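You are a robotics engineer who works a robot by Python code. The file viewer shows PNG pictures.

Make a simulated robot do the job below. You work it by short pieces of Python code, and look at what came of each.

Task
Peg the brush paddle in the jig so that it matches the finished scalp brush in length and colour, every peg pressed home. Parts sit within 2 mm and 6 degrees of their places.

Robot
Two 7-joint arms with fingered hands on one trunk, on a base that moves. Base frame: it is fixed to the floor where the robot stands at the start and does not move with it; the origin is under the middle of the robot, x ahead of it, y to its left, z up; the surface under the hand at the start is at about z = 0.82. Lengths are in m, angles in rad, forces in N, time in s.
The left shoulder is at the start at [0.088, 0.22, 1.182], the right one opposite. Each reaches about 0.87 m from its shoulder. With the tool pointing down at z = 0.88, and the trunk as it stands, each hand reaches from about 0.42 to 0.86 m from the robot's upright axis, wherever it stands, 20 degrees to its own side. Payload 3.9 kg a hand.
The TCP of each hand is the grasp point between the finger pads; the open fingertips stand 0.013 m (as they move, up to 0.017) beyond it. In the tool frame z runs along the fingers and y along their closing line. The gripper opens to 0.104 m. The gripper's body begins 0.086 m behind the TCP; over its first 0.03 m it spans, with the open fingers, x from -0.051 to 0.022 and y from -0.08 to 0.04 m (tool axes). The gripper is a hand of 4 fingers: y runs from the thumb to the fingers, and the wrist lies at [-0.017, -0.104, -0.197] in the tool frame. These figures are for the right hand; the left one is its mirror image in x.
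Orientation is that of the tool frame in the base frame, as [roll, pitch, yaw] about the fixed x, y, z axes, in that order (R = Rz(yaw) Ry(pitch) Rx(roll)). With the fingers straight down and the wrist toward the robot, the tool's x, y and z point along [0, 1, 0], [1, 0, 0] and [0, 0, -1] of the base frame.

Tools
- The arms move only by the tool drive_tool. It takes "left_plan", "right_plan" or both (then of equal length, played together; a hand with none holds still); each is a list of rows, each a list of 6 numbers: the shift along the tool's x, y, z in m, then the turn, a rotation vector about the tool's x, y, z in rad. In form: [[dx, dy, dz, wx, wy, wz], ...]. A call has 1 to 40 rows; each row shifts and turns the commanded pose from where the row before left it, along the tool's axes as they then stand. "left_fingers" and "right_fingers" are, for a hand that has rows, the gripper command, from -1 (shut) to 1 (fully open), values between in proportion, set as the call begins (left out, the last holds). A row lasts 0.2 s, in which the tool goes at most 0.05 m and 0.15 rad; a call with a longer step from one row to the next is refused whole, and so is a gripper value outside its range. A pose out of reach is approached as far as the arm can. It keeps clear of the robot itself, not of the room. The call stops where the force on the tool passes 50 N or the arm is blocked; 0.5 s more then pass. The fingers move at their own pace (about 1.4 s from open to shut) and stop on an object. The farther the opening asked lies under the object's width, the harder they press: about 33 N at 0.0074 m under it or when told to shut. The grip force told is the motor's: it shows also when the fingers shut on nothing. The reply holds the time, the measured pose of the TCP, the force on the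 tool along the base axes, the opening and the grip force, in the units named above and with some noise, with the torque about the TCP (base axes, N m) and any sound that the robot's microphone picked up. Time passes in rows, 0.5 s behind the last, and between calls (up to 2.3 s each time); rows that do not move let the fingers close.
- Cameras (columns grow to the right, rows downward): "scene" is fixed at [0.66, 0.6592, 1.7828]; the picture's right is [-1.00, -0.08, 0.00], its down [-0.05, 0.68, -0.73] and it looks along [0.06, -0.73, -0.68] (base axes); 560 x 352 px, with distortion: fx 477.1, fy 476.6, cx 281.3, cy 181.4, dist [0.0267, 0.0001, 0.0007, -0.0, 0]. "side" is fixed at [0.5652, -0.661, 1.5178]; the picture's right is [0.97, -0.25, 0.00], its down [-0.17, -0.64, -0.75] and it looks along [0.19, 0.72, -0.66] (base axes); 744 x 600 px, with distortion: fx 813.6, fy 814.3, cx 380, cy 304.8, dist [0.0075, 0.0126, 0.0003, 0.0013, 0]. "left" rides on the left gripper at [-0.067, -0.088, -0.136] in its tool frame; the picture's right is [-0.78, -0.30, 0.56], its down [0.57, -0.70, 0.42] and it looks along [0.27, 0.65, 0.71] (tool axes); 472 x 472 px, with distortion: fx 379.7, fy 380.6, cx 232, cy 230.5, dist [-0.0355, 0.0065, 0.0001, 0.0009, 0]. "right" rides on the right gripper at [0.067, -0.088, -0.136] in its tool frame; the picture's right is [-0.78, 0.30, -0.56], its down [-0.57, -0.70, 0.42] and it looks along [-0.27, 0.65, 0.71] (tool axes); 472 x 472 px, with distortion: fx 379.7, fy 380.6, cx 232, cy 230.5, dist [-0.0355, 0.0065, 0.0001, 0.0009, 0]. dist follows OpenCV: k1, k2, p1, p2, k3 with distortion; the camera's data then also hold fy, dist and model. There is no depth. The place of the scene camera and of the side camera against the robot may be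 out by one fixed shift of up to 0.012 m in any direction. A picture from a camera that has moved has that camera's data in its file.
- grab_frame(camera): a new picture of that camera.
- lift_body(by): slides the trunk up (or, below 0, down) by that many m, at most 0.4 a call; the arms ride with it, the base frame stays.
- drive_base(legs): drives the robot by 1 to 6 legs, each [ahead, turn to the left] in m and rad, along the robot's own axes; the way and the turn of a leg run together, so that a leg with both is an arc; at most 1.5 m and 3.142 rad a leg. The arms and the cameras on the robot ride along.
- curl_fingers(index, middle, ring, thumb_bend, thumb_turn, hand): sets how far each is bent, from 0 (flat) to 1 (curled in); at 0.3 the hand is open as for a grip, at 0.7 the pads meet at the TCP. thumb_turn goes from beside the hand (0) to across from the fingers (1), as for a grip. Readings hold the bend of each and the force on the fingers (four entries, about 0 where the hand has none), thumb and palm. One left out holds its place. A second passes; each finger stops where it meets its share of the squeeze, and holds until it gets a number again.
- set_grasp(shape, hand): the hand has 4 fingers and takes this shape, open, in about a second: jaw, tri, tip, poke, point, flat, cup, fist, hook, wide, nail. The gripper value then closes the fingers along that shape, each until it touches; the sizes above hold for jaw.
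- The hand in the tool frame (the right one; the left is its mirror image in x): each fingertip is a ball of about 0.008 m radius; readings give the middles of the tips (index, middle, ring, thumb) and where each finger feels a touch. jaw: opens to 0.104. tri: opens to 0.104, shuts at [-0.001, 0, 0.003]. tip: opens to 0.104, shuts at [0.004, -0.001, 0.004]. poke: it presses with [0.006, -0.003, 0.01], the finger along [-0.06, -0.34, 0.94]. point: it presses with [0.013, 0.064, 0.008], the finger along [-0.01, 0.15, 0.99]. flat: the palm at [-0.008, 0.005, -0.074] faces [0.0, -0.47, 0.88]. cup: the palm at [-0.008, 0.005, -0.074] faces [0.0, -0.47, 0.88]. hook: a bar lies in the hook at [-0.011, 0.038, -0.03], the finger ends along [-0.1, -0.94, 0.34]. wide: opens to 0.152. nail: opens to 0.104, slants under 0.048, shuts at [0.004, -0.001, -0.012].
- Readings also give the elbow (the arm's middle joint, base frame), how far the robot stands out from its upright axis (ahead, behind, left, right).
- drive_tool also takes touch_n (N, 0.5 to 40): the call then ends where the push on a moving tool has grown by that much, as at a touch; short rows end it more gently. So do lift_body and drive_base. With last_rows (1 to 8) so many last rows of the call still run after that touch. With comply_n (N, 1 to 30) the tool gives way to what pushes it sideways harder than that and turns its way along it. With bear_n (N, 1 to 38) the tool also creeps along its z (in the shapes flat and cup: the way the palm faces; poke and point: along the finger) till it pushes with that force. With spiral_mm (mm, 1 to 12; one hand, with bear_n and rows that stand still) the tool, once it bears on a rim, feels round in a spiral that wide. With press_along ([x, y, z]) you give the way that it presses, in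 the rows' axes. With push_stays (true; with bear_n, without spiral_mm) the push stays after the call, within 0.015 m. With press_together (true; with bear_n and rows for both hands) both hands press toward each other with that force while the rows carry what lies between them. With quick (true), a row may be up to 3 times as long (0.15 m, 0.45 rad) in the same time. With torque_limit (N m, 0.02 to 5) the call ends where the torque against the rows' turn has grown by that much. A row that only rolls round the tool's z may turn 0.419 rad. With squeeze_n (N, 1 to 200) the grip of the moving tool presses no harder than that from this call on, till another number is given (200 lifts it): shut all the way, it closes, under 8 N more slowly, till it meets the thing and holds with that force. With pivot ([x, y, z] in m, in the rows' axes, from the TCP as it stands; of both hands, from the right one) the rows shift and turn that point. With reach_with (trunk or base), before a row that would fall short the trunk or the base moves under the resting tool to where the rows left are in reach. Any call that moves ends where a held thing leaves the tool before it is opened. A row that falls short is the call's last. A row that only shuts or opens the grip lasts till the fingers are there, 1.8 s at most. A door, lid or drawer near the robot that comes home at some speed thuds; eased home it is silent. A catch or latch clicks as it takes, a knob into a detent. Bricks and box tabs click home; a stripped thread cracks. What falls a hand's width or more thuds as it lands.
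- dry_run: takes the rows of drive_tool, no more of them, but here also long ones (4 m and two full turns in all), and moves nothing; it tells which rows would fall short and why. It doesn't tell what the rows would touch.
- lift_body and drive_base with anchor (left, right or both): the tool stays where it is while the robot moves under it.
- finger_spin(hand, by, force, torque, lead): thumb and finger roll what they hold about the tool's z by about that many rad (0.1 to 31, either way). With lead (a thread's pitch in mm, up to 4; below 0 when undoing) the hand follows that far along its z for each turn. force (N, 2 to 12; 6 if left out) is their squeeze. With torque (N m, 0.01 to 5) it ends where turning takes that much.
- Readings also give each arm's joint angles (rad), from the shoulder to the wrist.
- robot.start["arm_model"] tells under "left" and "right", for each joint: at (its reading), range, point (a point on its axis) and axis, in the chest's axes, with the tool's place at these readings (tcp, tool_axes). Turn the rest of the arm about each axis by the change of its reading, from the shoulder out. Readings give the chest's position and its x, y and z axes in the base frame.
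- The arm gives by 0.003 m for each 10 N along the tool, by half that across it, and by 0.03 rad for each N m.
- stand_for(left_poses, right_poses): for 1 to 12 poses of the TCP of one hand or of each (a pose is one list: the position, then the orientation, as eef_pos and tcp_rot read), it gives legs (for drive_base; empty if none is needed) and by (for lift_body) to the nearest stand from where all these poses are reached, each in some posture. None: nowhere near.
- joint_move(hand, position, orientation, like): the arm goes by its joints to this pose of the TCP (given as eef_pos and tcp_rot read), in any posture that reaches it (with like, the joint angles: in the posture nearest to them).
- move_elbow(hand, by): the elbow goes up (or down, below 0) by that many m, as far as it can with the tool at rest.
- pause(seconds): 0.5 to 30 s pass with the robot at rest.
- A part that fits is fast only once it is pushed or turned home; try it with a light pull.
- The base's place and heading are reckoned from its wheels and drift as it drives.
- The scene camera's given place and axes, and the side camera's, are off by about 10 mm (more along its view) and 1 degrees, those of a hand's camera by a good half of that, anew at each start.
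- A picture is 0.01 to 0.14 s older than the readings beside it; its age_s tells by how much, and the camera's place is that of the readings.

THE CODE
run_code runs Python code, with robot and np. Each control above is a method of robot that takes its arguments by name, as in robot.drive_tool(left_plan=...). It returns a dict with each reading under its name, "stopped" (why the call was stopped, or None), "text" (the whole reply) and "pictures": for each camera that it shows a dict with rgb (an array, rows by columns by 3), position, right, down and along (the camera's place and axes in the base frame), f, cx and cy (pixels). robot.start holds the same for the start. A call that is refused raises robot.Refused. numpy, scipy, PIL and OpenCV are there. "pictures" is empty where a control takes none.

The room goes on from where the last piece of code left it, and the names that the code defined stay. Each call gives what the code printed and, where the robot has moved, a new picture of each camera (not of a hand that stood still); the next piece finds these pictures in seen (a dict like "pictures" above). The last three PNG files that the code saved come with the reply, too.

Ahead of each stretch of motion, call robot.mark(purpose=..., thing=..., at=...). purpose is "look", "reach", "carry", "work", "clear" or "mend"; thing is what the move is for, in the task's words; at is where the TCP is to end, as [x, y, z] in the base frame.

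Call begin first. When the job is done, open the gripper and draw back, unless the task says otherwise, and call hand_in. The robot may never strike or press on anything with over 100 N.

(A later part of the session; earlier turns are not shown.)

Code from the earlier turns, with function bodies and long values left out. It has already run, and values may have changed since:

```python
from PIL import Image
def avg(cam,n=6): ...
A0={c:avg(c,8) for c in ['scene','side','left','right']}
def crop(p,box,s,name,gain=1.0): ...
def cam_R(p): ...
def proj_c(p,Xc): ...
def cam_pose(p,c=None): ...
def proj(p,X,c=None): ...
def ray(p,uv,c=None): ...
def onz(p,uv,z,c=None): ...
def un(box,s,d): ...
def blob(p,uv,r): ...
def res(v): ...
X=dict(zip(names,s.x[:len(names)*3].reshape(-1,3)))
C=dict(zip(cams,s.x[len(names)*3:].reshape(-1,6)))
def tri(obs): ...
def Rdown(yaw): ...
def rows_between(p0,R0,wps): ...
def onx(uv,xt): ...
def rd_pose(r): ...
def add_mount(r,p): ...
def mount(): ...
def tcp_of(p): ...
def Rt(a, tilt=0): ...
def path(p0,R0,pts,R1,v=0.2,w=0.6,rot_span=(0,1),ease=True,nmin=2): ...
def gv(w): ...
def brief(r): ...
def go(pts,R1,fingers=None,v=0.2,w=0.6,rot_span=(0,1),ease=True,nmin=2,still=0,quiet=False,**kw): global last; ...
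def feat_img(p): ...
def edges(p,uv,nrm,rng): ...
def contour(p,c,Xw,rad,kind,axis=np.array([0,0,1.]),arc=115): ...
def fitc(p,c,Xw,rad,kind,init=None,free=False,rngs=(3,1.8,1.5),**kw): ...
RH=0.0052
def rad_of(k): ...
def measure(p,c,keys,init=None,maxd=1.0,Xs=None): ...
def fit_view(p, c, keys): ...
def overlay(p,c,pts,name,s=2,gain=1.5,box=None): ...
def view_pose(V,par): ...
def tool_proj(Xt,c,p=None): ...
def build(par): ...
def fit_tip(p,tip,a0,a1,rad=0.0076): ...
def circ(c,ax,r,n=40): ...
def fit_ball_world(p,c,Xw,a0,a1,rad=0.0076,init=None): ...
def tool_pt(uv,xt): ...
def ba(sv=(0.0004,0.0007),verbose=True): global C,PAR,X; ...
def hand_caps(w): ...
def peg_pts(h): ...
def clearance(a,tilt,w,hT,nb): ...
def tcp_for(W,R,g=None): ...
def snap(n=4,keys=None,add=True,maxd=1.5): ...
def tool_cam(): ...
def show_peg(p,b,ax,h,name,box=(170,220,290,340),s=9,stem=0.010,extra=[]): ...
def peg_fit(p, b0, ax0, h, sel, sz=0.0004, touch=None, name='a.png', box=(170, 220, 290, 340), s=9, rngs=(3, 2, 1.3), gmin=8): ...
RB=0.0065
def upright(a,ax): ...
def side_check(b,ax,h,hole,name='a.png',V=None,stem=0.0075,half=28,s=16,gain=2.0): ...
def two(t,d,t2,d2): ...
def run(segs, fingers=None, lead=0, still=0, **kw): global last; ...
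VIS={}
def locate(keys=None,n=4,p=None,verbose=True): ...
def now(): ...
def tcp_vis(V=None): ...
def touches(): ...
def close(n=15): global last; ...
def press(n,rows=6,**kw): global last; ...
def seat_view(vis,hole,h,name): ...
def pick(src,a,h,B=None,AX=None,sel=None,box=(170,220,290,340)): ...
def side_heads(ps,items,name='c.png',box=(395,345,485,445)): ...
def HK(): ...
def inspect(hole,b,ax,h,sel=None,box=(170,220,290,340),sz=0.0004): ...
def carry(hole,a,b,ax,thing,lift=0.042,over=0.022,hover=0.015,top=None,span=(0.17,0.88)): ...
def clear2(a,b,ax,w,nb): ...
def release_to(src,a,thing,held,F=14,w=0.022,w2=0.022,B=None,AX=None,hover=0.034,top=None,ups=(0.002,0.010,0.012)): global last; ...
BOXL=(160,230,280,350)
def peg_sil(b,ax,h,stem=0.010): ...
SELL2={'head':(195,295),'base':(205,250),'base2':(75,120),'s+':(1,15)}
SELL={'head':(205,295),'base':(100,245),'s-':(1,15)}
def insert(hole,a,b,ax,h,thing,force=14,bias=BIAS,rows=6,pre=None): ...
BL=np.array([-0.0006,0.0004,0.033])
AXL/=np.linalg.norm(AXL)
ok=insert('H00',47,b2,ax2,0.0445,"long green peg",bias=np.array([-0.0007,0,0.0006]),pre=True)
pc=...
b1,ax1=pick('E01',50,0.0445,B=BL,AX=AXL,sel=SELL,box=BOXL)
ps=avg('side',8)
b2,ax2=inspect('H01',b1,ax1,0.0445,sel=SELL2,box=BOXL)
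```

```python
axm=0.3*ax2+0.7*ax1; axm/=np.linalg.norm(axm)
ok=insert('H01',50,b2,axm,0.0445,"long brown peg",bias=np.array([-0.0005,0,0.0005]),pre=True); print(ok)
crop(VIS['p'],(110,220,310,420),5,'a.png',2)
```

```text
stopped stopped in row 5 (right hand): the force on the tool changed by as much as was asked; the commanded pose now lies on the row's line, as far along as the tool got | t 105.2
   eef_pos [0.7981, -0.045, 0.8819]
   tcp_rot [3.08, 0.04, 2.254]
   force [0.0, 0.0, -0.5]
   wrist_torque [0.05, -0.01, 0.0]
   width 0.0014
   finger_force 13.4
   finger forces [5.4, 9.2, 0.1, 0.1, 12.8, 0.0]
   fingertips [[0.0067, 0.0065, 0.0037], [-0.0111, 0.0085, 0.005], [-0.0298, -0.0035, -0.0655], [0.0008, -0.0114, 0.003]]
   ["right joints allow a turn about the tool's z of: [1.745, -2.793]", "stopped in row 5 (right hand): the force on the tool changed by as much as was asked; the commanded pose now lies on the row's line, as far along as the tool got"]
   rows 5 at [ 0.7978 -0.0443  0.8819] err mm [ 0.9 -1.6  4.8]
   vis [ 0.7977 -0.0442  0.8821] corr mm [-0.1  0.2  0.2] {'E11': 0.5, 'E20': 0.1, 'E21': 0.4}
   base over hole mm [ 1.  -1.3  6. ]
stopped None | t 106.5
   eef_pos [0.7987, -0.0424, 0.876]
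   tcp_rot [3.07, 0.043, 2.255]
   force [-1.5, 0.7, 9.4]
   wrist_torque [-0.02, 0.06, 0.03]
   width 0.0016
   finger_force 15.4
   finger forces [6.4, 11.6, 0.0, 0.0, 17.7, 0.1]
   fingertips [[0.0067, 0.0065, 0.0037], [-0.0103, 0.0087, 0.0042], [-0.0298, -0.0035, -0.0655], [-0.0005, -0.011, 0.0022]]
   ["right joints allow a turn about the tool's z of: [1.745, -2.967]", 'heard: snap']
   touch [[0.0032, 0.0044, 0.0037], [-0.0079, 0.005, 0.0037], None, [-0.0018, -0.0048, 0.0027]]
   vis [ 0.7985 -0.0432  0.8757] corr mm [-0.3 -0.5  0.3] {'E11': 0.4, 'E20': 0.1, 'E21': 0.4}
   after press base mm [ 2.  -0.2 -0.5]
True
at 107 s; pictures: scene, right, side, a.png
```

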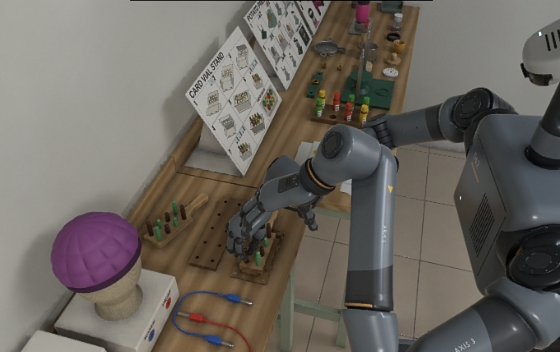

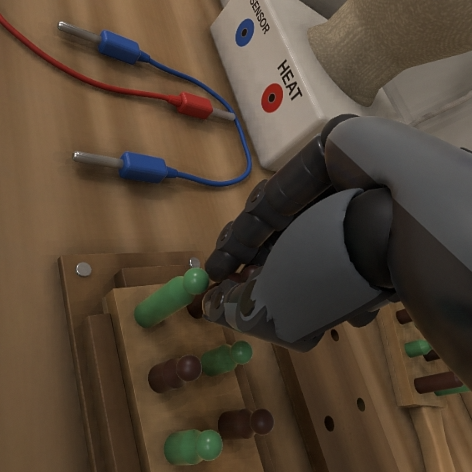

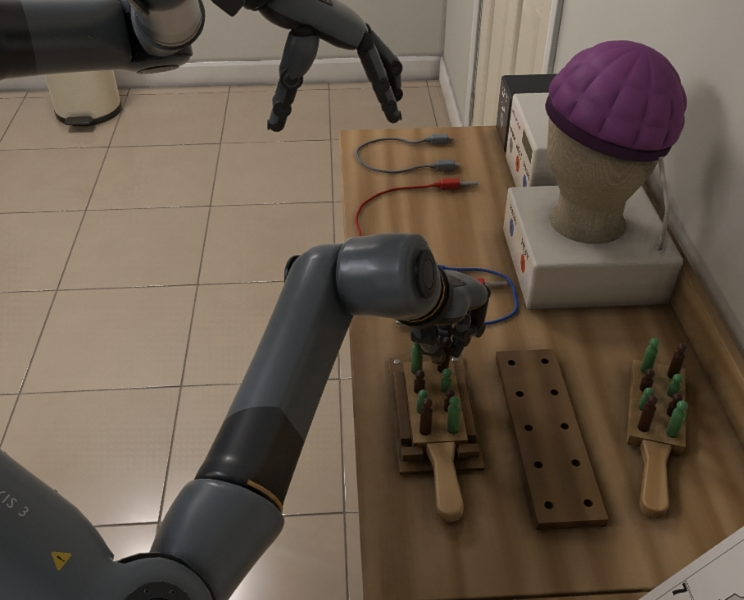

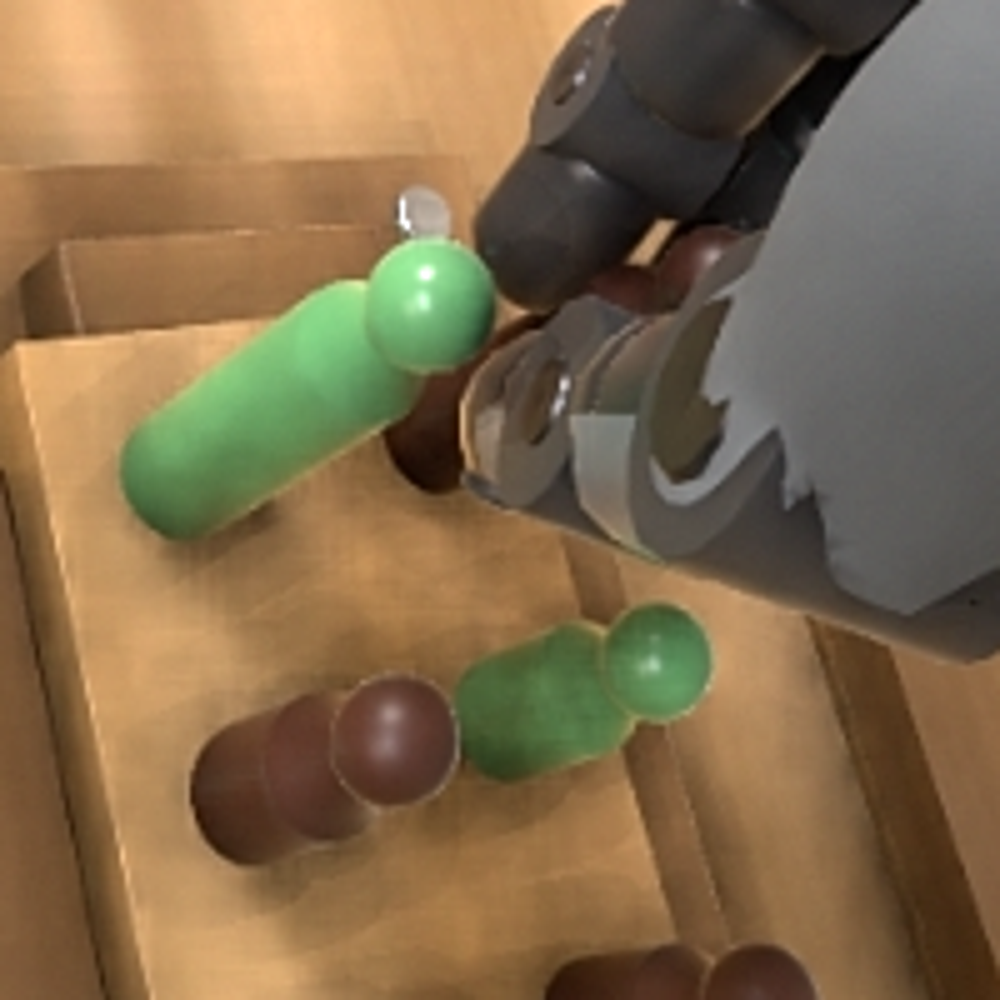

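```python
q,Q=now(); end=np.array([0.735,-0.105,1.0])
robot.mark(purpose="clear",thing="long brown peg",at=[float(v) for v in end])
rel=Q.T@[0,0,0.00064*14]; up=Q.T@[0,0,1.]
last=robot.drive_tool(right_plan=[[float(v) for v in np.r_[rel,0,0,0]]]+[[float(v) for v in np.r_[up*d,0,0,0]] for d in (0.002,0.012,0.018,0.016)],right_fingers=gv(0.016)); brief(last)
locate(); pcA=dict(VIS); q,Q=now()
run([([q+[0,0,0.035],end],Rt(45,0),dict(v=0.17))],fingers=1.0,still=2)
locate(n=6); pcB=dict(VIS)
ps=avg('side',10); pl=avg('left',6); pn=avg('scene',8)
crop(ps,(385,320,710,530),4,'a.png',1.5)
crop(pcB['p'],(0,0,472,472),2,'b.png',1.5)
```

```text
stopped None | t 108.0
   eef_pos [0.7997, -0.0454, 0.9253]
   tcp_rot [3.078, 0.042, 2.251]
   force [0.3, 0.1, -0.3]
   wrist_torque [0.01, 0.0, -0.02]
   width 0.0173
   finger_force 0.0
   finger forces [0.0, 0.0, 0.1, 0.0, 0.0, 0.1]
   fingertips [[0.0082, 0.0161, 0.0037], [-0.0107, 0.0162, 0.0039], [-0.0297, -0.0075, -0.0553], [0.0002, -0.0164, 0.0032]]
   ["right joints allow a turn about the tool's z of: [1.396, -2.967]"]
   vis [ 0.7991 -0.0449  0.9246] corr mm [-0.4  0.4 -0. ] {'E20': 0.3, 'E10': 0.7, 'E21': 0.2}
stopped None | t 109.7
   eef_pos [0.7343, -0.1042, 1.0014]
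   tcp_rot [3.139, -0.002, 2.164]
   force [-0.2, 1.0, 0.2]
   wrist_torque [0.01, -0.01, 0.01]
   width 0.1015
   finger_force 0.1
   finger forces [0.0, 0.1, 0.1, 0.0, 0.0, 0.1]
   fingertips [[0.0121, 0.0592, 0.0039], [-0.0108, 0.0597, 0.0039], [-0.0294, -0.0077, -0.0542], [0.0008, -0.0594, 0.0004]]
   ["right joints allow a turn about the tool's z of: [2.094, -3.491]"]
   rows 8 at [ 0.7344 -0.1039  1.0009] err mm [-0.6  1.1  0.9]
   vis [ 0.7348 -0.1041  1.0017] corr mm [ 0.4 -0.2  0.7] {'E11': 0.2, 'E40': 0.3, 'E10': 0.2, 'E00': 0.3, 'E41': 0.1, 'E01': 0.3}
at 110 s; pictures: scene, right, side, a.png, b.png
```

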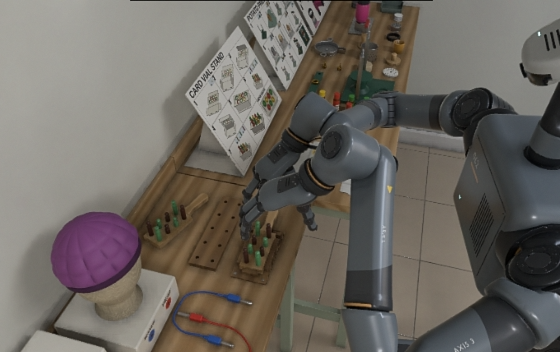

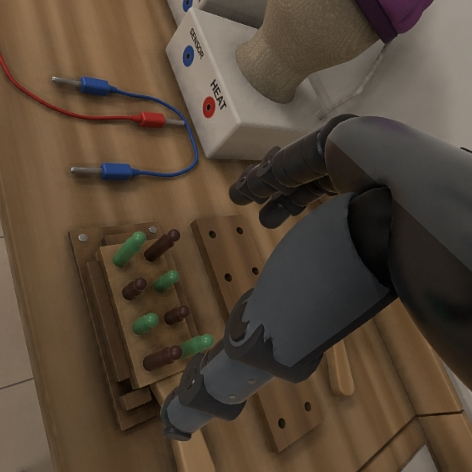

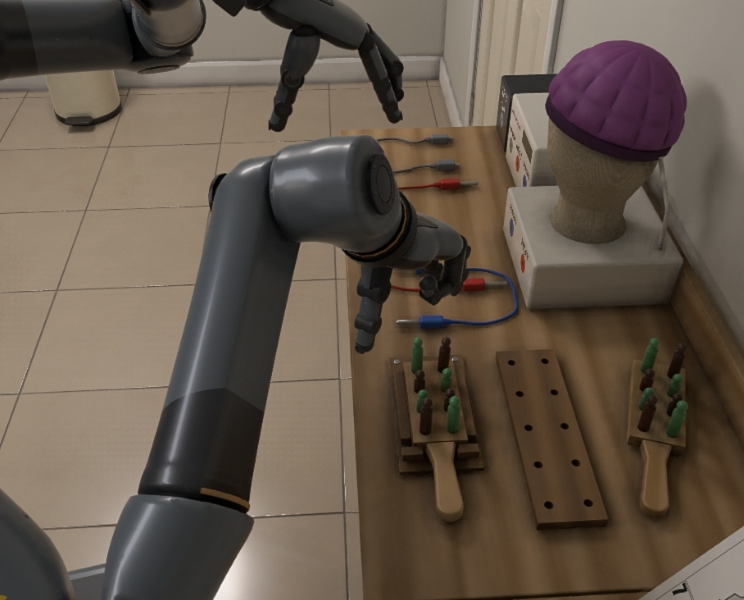

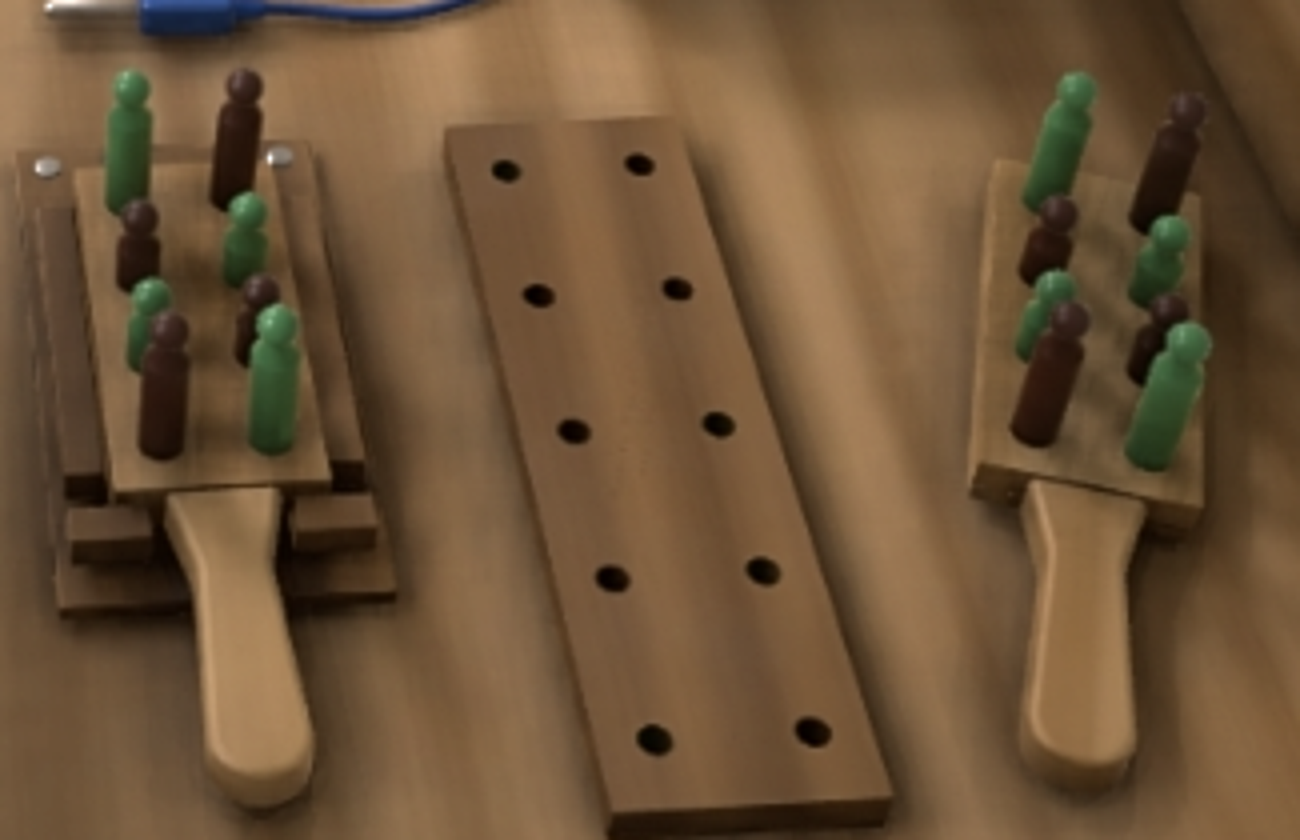

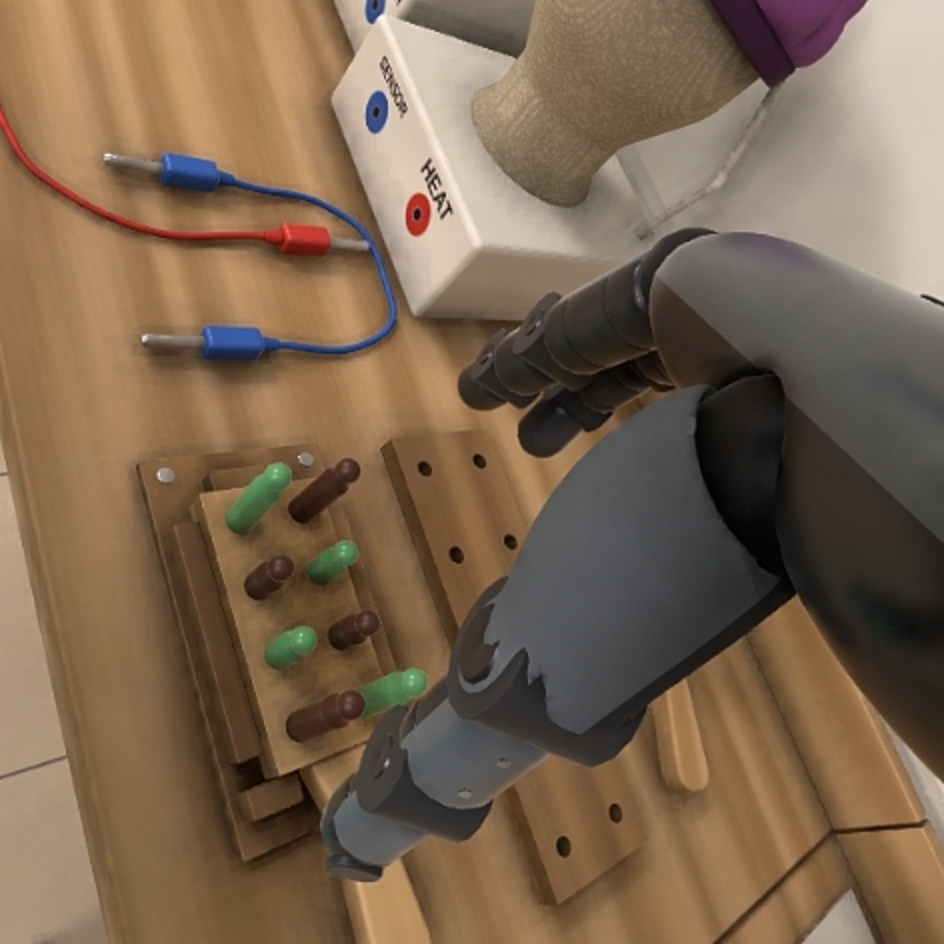

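```python
def as_view(vis):
    Rc,tc=tool_cam(); R=vis['Q']@Rc; t=vis['q']+vis['Q']@tc
    return dict(vis['p'],position=t,right=R[:,0],down=R[:,1],along=R[:,2])
pv=as_view(pcB); pts=[]
for k in ['H00','H01','H10','H11','H20','H21','H30','H31']:
    h=0.0445 if k[1] in '03' else 0.0245; Hh=X[k]+[0,0,h]
    f1=fitc(ps,C['side'],Hh,RH,'ball',rngs=(2,1.5,1.2),arc=95); f2=fitc(pv,None,Hh,RH,'ball',rngs=(2.5,1.5,1.2),arc=105)
    x,m=two(*ray(ps,f1[0],C['side']),*ray(pv,f2[0])); d=(x-X[k])*1e3
    print(k,'head over hole mm',np.round(d,1),'nominal',h*1e3,'lean deg',round(float(np.degrees(np.arctan2(np.hypot(*d[:2]),d[2]))),1),'ray miss',round(m,2))
    pts+=list(contour(pv,None,Hh,RH,'ball',arc=180)[0][::2])+list(proj(pv,circ(X[k],[0,0,1],RB,24)))
overlay(pv,None,pts,'a.png',7,1.8,(90,215,230,395))
print('model: long minus short mm',np.round((np.mean([X[k][2] for k in ['M00','M01','M30','M31']])-np.mean([X[k][2] for k in ['M10','M11','M20','M21']]))*1e3,1))
dif=np.abs(ps['rgbf']*A0['side']['rgbf'][330:,380:].mean()/ps['rgbf'][330:,380:].mean()-A0['side']['rgbf']).max(2)
Image.fromarray(np.clip(dif*4,0,255).astype(np.uint8)).save('b.png')
```

```text
H00 head over hole mm [ 0.6  1.2 44.8] nominal 44.5 lean deg 1.7 ray miss 0.28
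H01 head over hole mm [ 2.  -0.5 44.5] nominal 44.5 lean deg 2.7 ray miss 0.22
H10 head over hole mm [-0.  -0.2 25. ] nominal 24.5 lean deg 0.4 ray miss 0.41
H11 head over hole mm [ 0.7  0.4 25. ] nominal 24.5 lean deg 1.9 ray miss 0.09
H20 head over hole mm [ 0.5 -0.1 25.2] nominal 24.5 lean deg 1.1 ray miss 0.13
H21 head over hole mm [-0.2 -0.5 24.8] nominal 24.5 lean deg 1.2 ray miss 0.29
H30 head over hole mm [ 0.9  0.1 44.6] nominal 44.5 lean deg 1.2 ray miss 0.48
H31 head over hole mm [-0.5  0.5 44.9] nominal 44.5 lean deg 0.9 ray miss 0.29
model: long minus short mm 19.6
at 110 s; pictures: a.png, b.png
```

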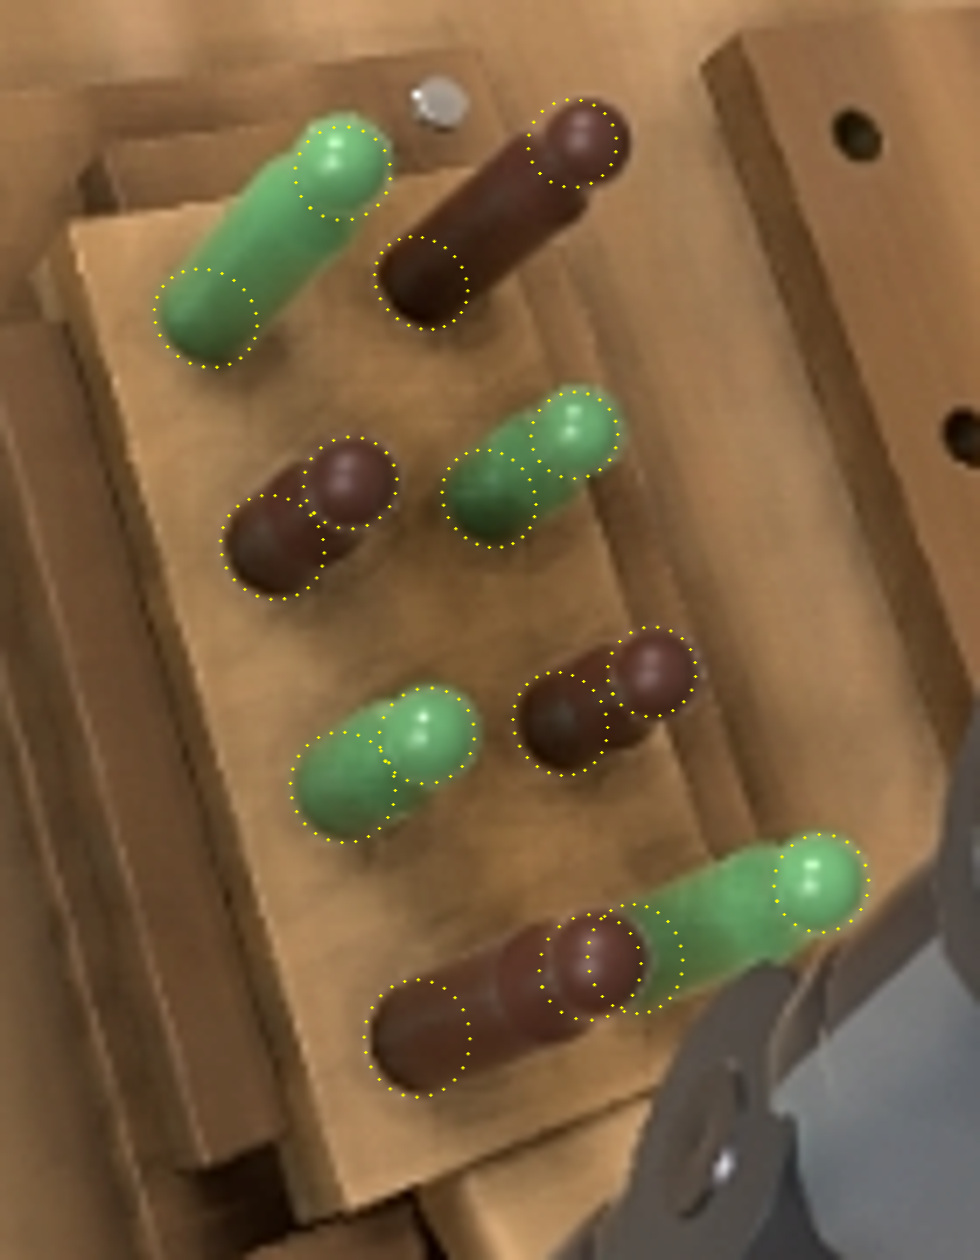

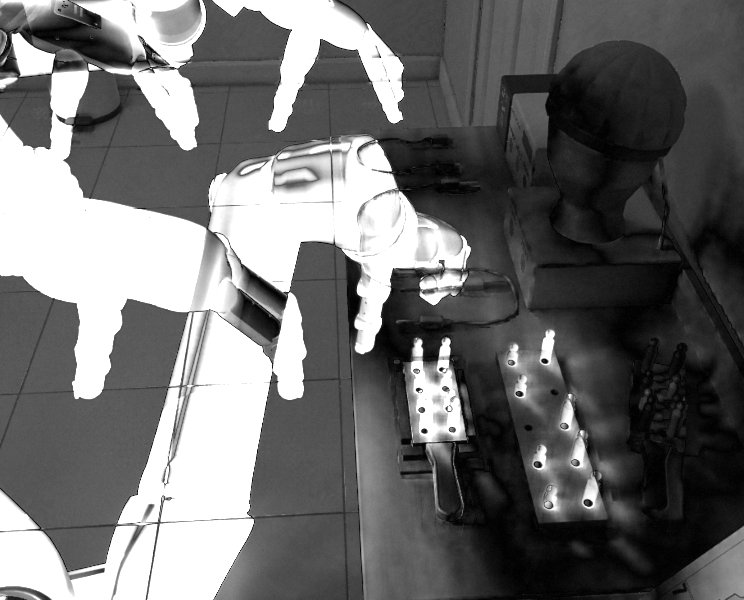

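Request:
hand_in()

```text
Handed in.
```

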